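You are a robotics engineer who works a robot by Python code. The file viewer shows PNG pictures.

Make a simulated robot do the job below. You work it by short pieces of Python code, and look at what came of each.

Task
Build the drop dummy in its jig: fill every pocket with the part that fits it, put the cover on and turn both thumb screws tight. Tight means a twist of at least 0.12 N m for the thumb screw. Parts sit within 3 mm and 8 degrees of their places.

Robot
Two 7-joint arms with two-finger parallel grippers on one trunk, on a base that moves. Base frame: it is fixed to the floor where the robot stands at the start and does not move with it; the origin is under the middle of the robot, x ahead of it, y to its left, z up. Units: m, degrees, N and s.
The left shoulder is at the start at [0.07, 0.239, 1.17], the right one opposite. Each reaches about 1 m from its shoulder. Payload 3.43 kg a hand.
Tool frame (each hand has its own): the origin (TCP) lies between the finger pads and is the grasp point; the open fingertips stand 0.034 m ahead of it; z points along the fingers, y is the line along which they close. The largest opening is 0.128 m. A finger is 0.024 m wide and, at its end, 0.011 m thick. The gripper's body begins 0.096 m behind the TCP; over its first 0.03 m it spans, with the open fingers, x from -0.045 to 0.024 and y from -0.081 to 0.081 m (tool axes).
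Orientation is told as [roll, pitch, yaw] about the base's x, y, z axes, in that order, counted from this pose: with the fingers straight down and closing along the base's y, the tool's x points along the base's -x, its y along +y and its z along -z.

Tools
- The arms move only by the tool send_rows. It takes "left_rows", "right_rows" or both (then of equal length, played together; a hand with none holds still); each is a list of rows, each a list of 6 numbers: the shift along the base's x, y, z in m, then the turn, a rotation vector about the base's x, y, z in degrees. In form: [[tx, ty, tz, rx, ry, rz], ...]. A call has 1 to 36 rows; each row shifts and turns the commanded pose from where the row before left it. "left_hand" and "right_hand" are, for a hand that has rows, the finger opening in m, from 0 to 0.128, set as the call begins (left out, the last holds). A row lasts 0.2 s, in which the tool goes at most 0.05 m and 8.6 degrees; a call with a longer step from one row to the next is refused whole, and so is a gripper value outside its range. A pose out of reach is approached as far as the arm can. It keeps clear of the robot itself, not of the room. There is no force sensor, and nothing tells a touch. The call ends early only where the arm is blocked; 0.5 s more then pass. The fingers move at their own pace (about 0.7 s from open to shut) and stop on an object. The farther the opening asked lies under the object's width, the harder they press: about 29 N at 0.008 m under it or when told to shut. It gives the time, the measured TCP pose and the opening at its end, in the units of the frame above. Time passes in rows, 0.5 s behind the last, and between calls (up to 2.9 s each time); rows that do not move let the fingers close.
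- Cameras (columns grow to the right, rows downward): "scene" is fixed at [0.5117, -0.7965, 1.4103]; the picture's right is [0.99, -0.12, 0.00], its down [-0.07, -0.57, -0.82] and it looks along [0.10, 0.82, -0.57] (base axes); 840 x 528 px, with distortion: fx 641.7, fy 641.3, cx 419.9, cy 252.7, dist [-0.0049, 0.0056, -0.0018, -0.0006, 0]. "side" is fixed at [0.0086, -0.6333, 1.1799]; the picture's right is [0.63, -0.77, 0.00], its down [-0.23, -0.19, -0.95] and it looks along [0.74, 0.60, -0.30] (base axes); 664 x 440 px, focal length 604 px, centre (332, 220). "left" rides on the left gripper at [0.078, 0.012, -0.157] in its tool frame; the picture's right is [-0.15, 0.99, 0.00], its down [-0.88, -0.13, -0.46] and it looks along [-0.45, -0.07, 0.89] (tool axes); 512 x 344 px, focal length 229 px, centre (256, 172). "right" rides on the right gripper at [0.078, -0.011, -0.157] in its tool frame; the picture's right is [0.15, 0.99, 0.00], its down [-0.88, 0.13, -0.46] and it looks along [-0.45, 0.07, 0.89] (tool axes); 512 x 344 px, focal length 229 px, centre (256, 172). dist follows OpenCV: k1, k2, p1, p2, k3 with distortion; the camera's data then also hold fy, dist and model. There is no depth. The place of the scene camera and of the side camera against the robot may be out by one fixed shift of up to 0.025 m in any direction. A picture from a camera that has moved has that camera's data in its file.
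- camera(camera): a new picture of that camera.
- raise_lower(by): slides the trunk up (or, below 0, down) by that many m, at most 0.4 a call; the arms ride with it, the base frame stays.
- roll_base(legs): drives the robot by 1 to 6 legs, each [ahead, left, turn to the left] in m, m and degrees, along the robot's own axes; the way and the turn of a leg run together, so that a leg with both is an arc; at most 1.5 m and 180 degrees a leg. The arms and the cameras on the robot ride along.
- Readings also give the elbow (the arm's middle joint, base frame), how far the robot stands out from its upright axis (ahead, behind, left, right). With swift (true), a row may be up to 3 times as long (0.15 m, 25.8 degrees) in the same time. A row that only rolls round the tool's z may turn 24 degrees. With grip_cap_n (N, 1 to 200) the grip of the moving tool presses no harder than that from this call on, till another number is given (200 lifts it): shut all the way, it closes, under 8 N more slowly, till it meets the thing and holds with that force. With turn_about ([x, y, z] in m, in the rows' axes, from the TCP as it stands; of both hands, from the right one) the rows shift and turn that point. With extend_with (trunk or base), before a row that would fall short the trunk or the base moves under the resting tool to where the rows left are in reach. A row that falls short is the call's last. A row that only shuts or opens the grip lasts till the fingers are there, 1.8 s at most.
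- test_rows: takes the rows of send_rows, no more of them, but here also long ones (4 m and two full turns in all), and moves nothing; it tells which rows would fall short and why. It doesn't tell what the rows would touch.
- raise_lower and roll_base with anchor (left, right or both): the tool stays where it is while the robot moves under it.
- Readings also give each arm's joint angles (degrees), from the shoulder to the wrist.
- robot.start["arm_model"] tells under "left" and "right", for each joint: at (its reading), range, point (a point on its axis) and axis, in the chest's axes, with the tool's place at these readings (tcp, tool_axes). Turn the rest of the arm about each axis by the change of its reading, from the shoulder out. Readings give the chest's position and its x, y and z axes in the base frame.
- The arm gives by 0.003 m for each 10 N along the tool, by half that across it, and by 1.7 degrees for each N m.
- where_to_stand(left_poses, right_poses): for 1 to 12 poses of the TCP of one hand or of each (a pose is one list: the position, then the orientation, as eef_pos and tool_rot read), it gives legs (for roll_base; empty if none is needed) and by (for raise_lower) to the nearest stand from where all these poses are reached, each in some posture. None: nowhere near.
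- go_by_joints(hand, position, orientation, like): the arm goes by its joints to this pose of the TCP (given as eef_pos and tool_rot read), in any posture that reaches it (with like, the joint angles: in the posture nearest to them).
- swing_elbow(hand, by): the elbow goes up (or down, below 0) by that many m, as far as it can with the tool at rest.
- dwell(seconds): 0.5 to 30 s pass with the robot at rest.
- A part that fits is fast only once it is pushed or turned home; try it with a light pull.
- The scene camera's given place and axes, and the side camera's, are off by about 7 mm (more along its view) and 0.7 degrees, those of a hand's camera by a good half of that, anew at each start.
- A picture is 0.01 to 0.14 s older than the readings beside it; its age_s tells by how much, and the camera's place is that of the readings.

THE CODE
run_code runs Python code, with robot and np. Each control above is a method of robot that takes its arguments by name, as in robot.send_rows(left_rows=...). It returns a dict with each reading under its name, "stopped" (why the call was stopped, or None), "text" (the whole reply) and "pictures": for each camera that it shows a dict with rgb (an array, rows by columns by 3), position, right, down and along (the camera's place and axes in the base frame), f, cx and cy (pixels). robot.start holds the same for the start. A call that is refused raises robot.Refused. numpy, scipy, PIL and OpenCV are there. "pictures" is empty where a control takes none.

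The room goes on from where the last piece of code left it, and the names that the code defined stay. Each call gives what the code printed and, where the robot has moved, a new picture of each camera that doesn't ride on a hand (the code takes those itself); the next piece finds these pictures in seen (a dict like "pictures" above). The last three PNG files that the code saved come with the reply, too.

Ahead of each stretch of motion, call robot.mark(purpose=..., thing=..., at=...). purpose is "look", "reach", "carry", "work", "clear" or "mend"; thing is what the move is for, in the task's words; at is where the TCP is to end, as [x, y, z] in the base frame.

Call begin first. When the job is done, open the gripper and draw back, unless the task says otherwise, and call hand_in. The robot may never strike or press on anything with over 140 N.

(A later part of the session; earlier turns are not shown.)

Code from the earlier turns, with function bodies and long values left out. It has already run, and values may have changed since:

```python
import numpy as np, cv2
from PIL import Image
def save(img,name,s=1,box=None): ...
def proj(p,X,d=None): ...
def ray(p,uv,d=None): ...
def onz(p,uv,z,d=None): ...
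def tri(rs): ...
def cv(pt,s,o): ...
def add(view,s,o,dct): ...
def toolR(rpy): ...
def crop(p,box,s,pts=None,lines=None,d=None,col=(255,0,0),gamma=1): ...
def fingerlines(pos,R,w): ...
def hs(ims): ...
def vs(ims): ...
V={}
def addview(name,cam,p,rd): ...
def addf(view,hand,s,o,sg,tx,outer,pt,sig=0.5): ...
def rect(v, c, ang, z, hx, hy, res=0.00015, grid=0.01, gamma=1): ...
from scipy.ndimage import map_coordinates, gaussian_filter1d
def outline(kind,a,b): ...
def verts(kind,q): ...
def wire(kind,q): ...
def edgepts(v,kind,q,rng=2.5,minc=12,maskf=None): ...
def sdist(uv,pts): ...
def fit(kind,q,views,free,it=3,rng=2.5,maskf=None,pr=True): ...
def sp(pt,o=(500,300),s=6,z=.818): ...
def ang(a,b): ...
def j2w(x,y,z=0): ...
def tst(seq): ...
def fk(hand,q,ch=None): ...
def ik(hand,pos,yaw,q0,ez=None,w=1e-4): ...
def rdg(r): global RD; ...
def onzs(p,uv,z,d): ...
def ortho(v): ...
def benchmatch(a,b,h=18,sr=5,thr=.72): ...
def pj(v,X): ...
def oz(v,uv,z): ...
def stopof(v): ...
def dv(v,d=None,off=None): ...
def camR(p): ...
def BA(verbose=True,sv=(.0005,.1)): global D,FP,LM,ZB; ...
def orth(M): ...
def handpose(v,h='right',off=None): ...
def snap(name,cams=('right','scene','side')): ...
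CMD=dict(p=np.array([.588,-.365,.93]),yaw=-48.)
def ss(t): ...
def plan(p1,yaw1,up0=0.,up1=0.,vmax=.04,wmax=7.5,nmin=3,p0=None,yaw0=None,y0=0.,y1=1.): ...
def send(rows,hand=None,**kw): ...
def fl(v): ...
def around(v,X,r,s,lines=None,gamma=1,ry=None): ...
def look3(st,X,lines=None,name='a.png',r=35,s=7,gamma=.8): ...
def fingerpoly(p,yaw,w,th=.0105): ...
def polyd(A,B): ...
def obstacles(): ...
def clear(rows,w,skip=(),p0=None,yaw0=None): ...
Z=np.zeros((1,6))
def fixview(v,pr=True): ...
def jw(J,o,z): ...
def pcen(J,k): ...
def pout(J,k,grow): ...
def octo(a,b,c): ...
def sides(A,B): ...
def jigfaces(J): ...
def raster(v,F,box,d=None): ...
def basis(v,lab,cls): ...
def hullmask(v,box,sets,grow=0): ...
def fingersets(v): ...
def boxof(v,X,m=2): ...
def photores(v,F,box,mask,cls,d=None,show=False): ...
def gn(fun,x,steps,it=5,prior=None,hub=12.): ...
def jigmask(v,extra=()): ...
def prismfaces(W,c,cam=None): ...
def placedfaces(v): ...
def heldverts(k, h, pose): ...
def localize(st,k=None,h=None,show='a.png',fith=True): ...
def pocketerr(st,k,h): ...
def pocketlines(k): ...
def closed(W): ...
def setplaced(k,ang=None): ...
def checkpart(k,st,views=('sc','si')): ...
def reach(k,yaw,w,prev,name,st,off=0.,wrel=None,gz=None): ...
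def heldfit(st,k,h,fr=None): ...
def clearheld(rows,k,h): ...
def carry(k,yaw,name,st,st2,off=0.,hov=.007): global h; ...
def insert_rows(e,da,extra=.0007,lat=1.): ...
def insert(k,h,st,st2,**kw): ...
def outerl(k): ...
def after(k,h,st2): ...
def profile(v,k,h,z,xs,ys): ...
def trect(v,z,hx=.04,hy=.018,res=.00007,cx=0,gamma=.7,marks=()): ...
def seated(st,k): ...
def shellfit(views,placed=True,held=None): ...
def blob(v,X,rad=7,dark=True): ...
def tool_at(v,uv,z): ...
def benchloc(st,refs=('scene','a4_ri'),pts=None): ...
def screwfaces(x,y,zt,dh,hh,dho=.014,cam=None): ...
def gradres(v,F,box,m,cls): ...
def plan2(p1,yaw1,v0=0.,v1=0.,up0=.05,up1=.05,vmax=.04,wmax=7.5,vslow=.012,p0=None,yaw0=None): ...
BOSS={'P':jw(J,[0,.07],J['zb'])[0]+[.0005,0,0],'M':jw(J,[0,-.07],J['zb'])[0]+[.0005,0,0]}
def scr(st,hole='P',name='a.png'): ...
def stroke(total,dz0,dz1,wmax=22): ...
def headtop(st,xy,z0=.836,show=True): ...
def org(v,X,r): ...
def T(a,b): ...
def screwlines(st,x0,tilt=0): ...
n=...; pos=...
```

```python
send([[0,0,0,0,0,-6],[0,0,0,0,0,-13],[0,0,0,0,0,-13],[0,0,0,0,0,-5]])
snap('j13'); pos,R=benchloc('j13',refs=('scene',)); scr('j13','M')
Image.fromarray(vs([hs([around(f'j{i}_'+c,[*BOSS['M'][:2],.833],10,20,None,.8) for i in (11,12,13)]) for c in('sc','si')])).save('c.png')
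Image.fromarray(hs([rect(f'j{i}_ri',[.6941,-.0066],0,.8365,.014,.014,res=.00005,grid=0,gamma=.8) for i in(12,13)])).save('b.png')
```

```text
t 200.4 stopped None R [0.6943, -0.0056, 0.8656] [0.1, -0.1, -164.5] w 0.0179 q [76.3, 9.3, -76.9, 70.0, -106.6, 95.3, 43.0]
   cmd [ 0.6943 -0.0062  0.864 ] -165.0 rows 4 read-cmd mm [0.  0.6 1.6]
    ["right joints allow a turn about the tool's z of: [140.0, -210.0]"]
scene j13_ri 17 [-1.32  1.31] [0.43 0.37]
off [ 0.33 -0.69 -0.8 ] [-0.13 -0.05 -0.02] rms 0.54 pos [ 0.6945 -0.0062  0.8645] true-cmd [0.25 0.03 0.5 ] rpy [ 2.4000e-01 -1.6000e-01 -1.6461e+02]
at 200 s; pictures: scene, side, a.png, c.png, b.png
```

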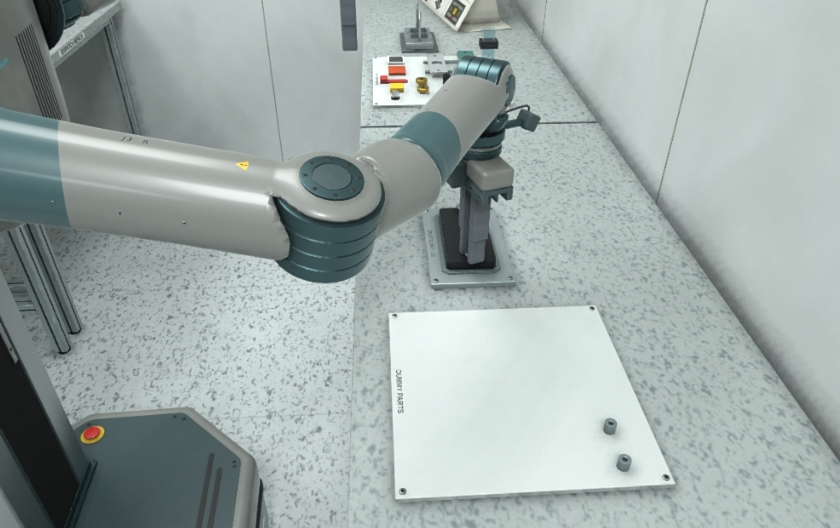

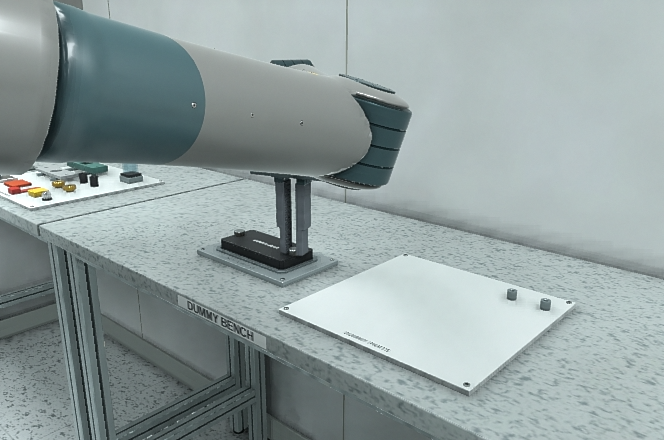

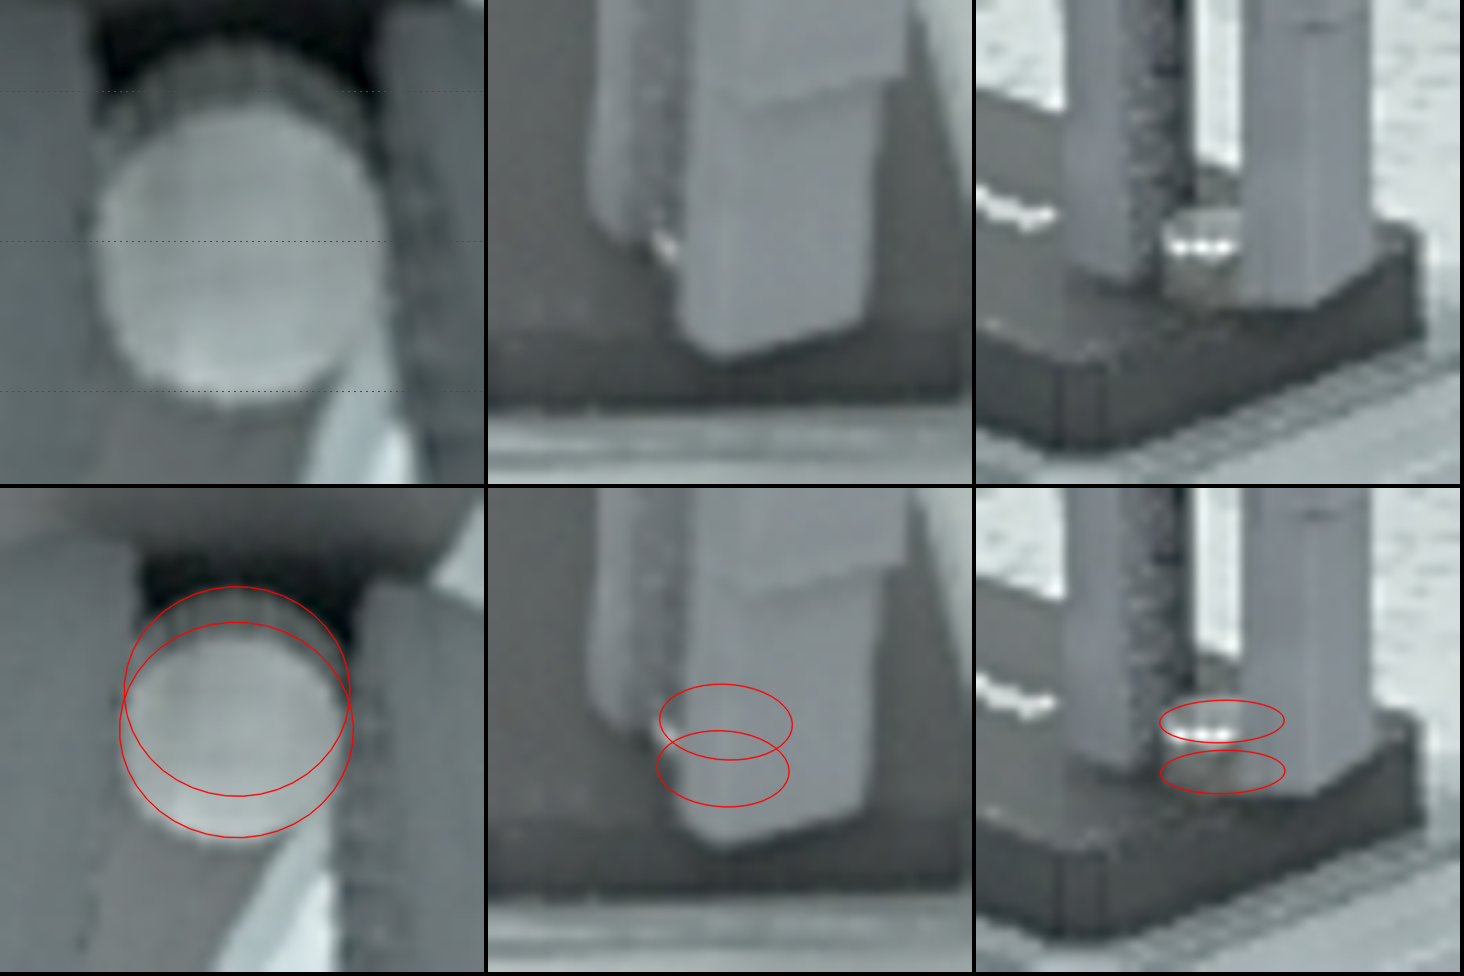

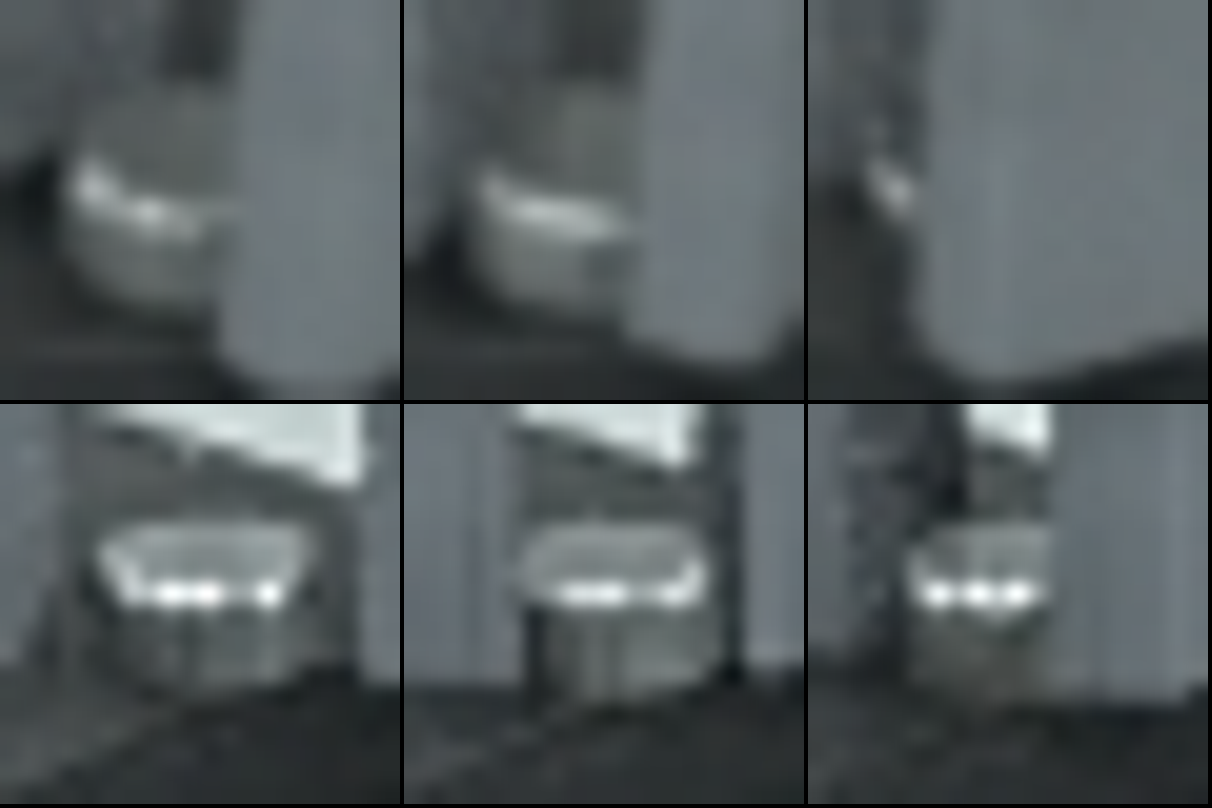

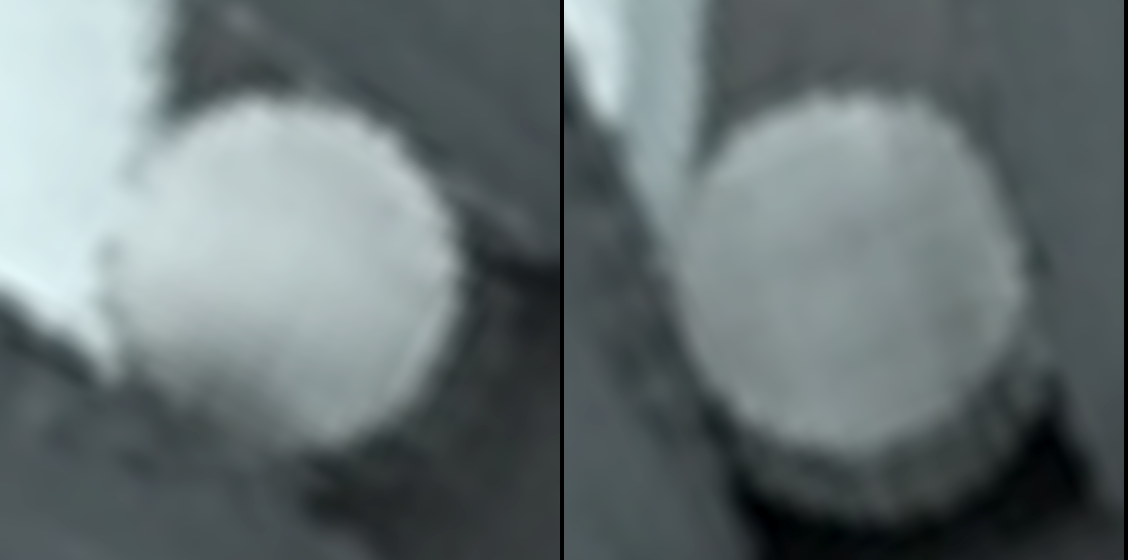

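```python
def headcentre(v,z0):
    # fit the head's top circle in the tool frame from its lower-picture edge; returns x offset at depth z0
    return None
def knurl(v,xc,yc,ztop,rad=.009):
    pos,R=handpose(v); th=np.radians(np.arange(-50,50.01,.5)); zs=ztop+np.linspace(.002,.0065,6)
    I=V[v]['rgb'].astype(float).mean(2); pr=[]
    for z in zs:
        uv=pj(v,np.c_[xc+rad*np.cos(th),yc+rad*np.sin(th),np.full(len(th),z)]@R.T+pos)-.5
        pr.append(map_coordinates(I,[uv[:,1],uv[:,0]],order=3))
    pr=np.array(pr); p=pr.mean(0); p=(p-gaussian_filter1d(p,14))/p.mean(); w=np.hanning(len(p))
    return th,p*w,pr
sts=['i2','i3','i4','i5','i6','i7','i8','i9','i10','i11','i12','i13','i14','j2','j3','j4','j5','j6','j7','j8','j9','j10','j11','j12','j13']
Ns=np.arange(16,50); S=0; KN={}
for st in sts:
    v=st+'_ri'; th,p,pr=knurl(v,-.0003,0,.028); KN[st]=pr
    S=S+np.abs(np.exp(-1j*np.outer(Ns,th))@p)**2
print(dict(zip(Ns.tolist(),np.sqrt(S).round(1).tolist())))
ims=[]
for st in sts:
    im=trect(st+'_ri',.032,hx=.005,hy=.011,cx=.008,res=.00008,gamma=1).astype(float).mean(2); im=im-cv2.GaussianBlur(im,(0,0),18)
    im=np.clip(128+im*7,0,255).astype(np.uint8); im=np.dstack([im]*3); cv2.putText(im,st,(2,14),0,.5,(255,0,0),1); ims.append(im)
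Image.fromarray(vs([hs(ims[i:i+5]) for i in range(0,25,5)])).save('a.png')
```

```text
{16: 6.4, 17: 8.3, 18: 10.3, 19: 12.2, 20: 13.7, 21: 14.7, 22: 15.0, 23: 14.5, 24: 13.3, 25: 11.5, 26: 9.3, 27: 7.2, 28: 5.2, 29: 3.7, 30: 2.6, 31: 1.9, 32: 1.5, 33: 1.4, 34: 1.3, 35: 1.4, 36: 1.5, 37: 1.6, 38: 1.7, 39: 1.7, 40: 1.6, 41: 1.4, 42: 1.2, 43: 1.0, 44: 0.8, 45: 0.6, 46: 0.4, 47: 0.3, 48: 0.2, 49: 0.1}
at 200 s; pictures: a.png
```

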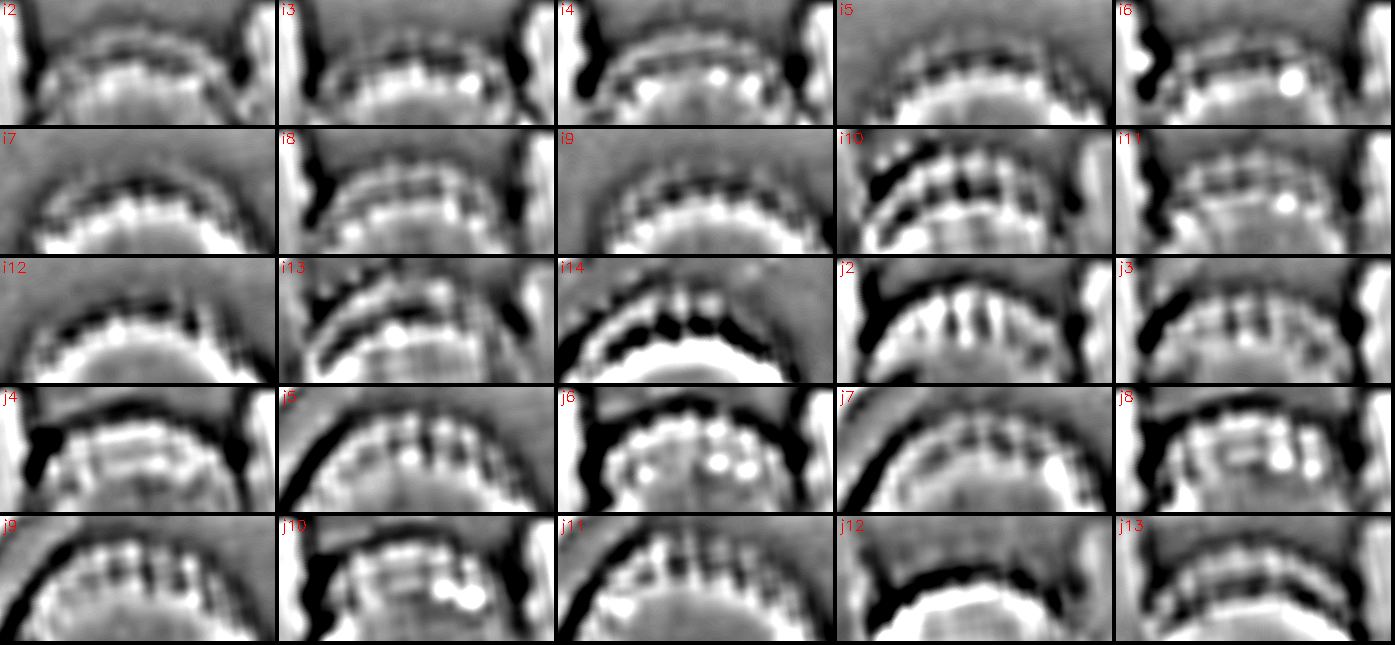

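```python
print(CMD)
rows = plan2([0.62,-0.12,0.98], CMD['yaw'], v0=.015, up0=.04, up1=0)
np.set_printoptions(precision=4, suppress=True)
print(np.array(rows))
print(np.cumsum(np.array(rows)[:,:3],0))
```

```text
{'p': array([ 0.6943, -0.0062,  0.864 ]), 'yaw': np.float64(-165.00000000000009)}
[[ 0.      0.      0.0064  0.      0.      0.    ]
 [-0.     -0.      0.0115  0.      0.      0.    ]
 [-0.0022 -0.0034  0.0155  0.      0.      0.    ]
 [-0.0098 -0.0149  0.0188  0.      0.      0.    ]
 [-0.0167 -0.0256  0.0206  0.      0.      0.    ]
 [-0.018  -0.0276  0.0183  0.      0.      0.    ]
 [-0.0147 -0.0225  0.0136  0.      0.      0.    ]
 [-0.0093 -0.0142  0.0081  0.      0.      0.    ]
 [-0.0036 -0.0056  0.0031  0.      0.      0.    ]]
[[ 0.      0.      0.0064]
 [-0.     -0.      0.0179]
 [-0.0022 -0.0034  0.0334]
 [-0.012  -0.0184  0.0523]
 [-0.0287 -0.044   0.0729]
 [-0.0467 -0.0716  0.0912]
 [-0.0614 -0.094   0.1048]
 [-0.0707 -0.1082  0.1129]
 [-0.0743 -0.1138  0.116 ]]
at 200 s; pictures: none, as the robot has not moved
```

```python
tgt=[0.62,-0.16,1.0]
robot.mark(purpose='clear', thing='second thumb screw', at=tgt)
rows = plan2(tgt, -140, v0=.02, up0=.05, up1=0)
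print(robot.test_rows(right_rows=np.r_[Z,rows].round(6).tolist())['text'])
r=send(np.r_[Z,rows],0.04)
snap('fin')
a=crop(V['fin_sc'],(420,190,520,290),7)
b=crop(V['fin_si'],(205,210,330,290),7)
a.save('fin_sc.png'); b.save('fin_si.png')
Image.fromarray(robot.camera(camera='right')['pictures']['right']['rgb']).resize((1024,688),Image.LANCZOS).save('fin_ri.png')
```

```text
every row is in reach
t 203.6 stopped None R [0.6204, -0.161, 1.0024] [0.0, 0.2, -139.7] w 0.0398 q [90.9, 33.6, -81.1, 98.4, -88.2, 98.9, 24.7]
   cmd [ 0.62 -0.16  1.  ] -140.0 rows 12 read-cmd mm [ 0.4 -1.   2.4]
    ["right joints allow a turn about the tool's z of: [150.0, -190.0]"]
Traceback (most recent call last):
  File "code82", line 9, in <module>
    a.save('fin_sc.png'); b.save('fin_si.png')
    ^^^^^^
AttributeError: 'numpy.ndarray' object has no attribute 'save'. Did you mean: 'ravel'?
at 204 s; pictures: scene, side
```

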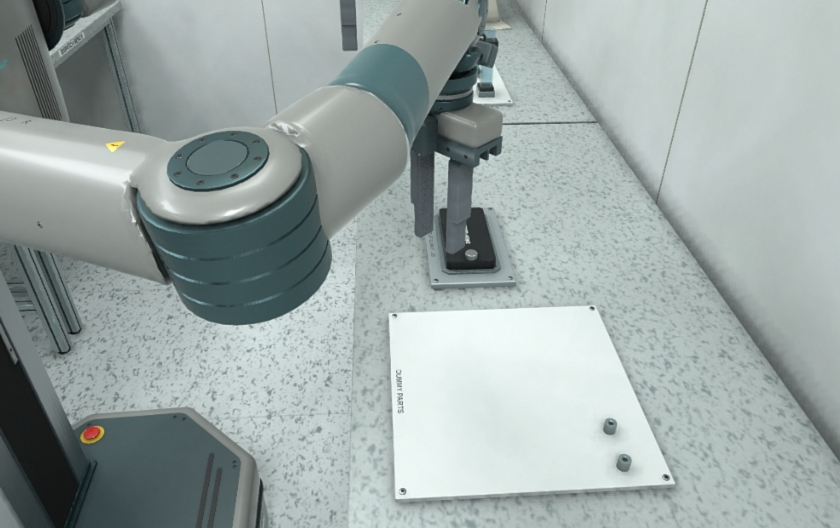

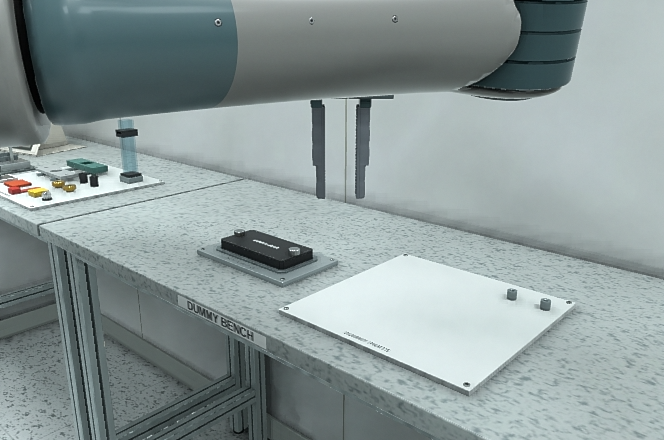

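```python
a=crop(V['fin_sc'],(420,190,520,290),7)
b=crop(V['fin_si'],(190,210,345,295),7)
Image.fromarray(np.asarray(a).astype(np.uint8)).save('fin_sc.png'); Image.fromarray(np.asarray(b).astype(np.uint8)).save('fin_si.png')
Image.fromarray(robot.camera(camera='right')['pictures']['right']['rgb']).resize((1024,688),Image.LANCZOS).save('fin_ri.png')
```

```text
at 204 s; pictures: fin_sc.png, fin_si.png, fin_ri.png
```

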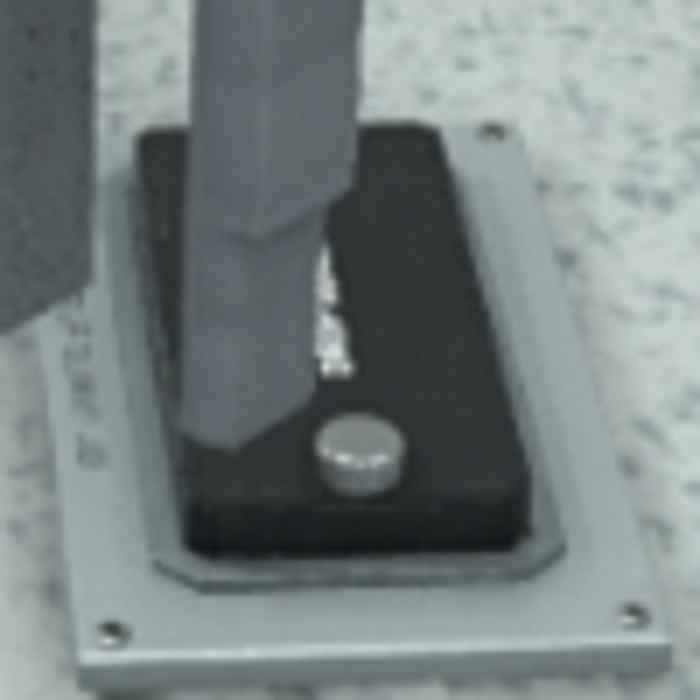

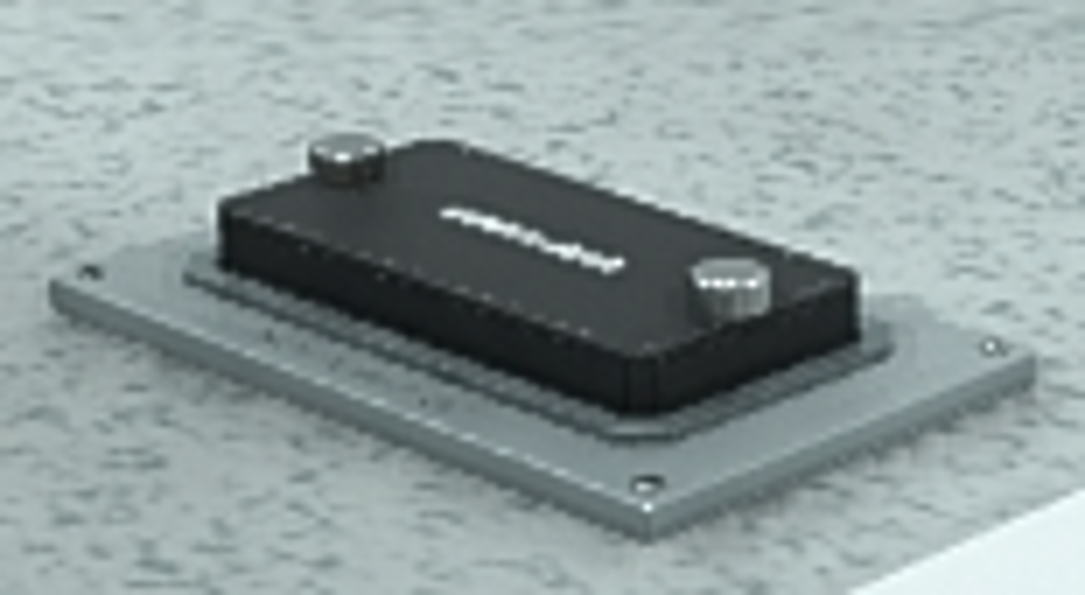

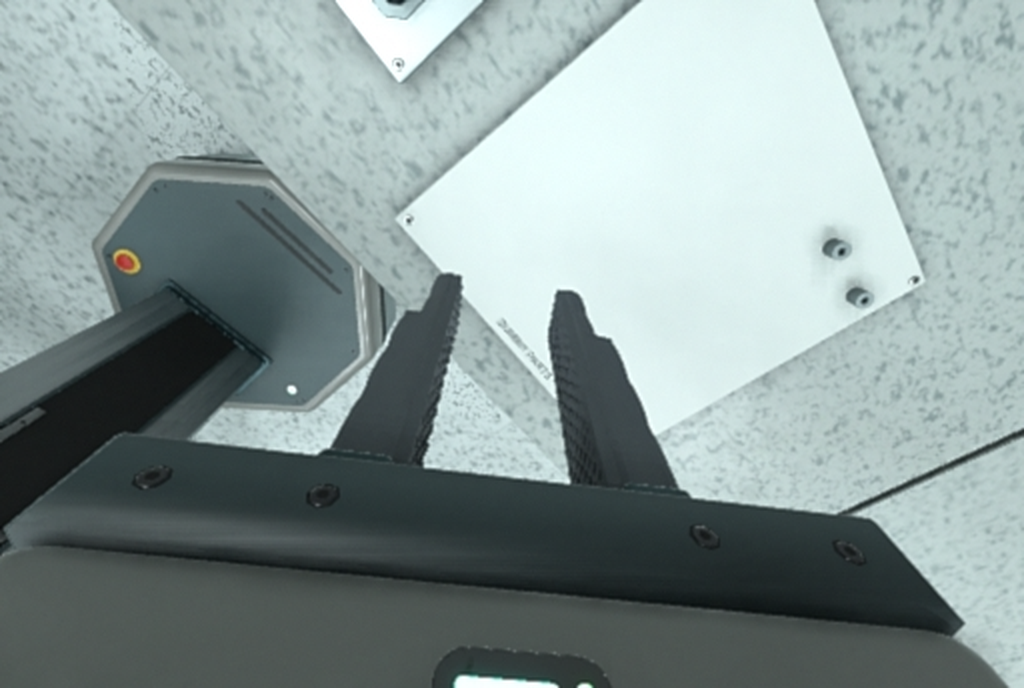

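Request:
hand_in()

```text
Handed in.
```

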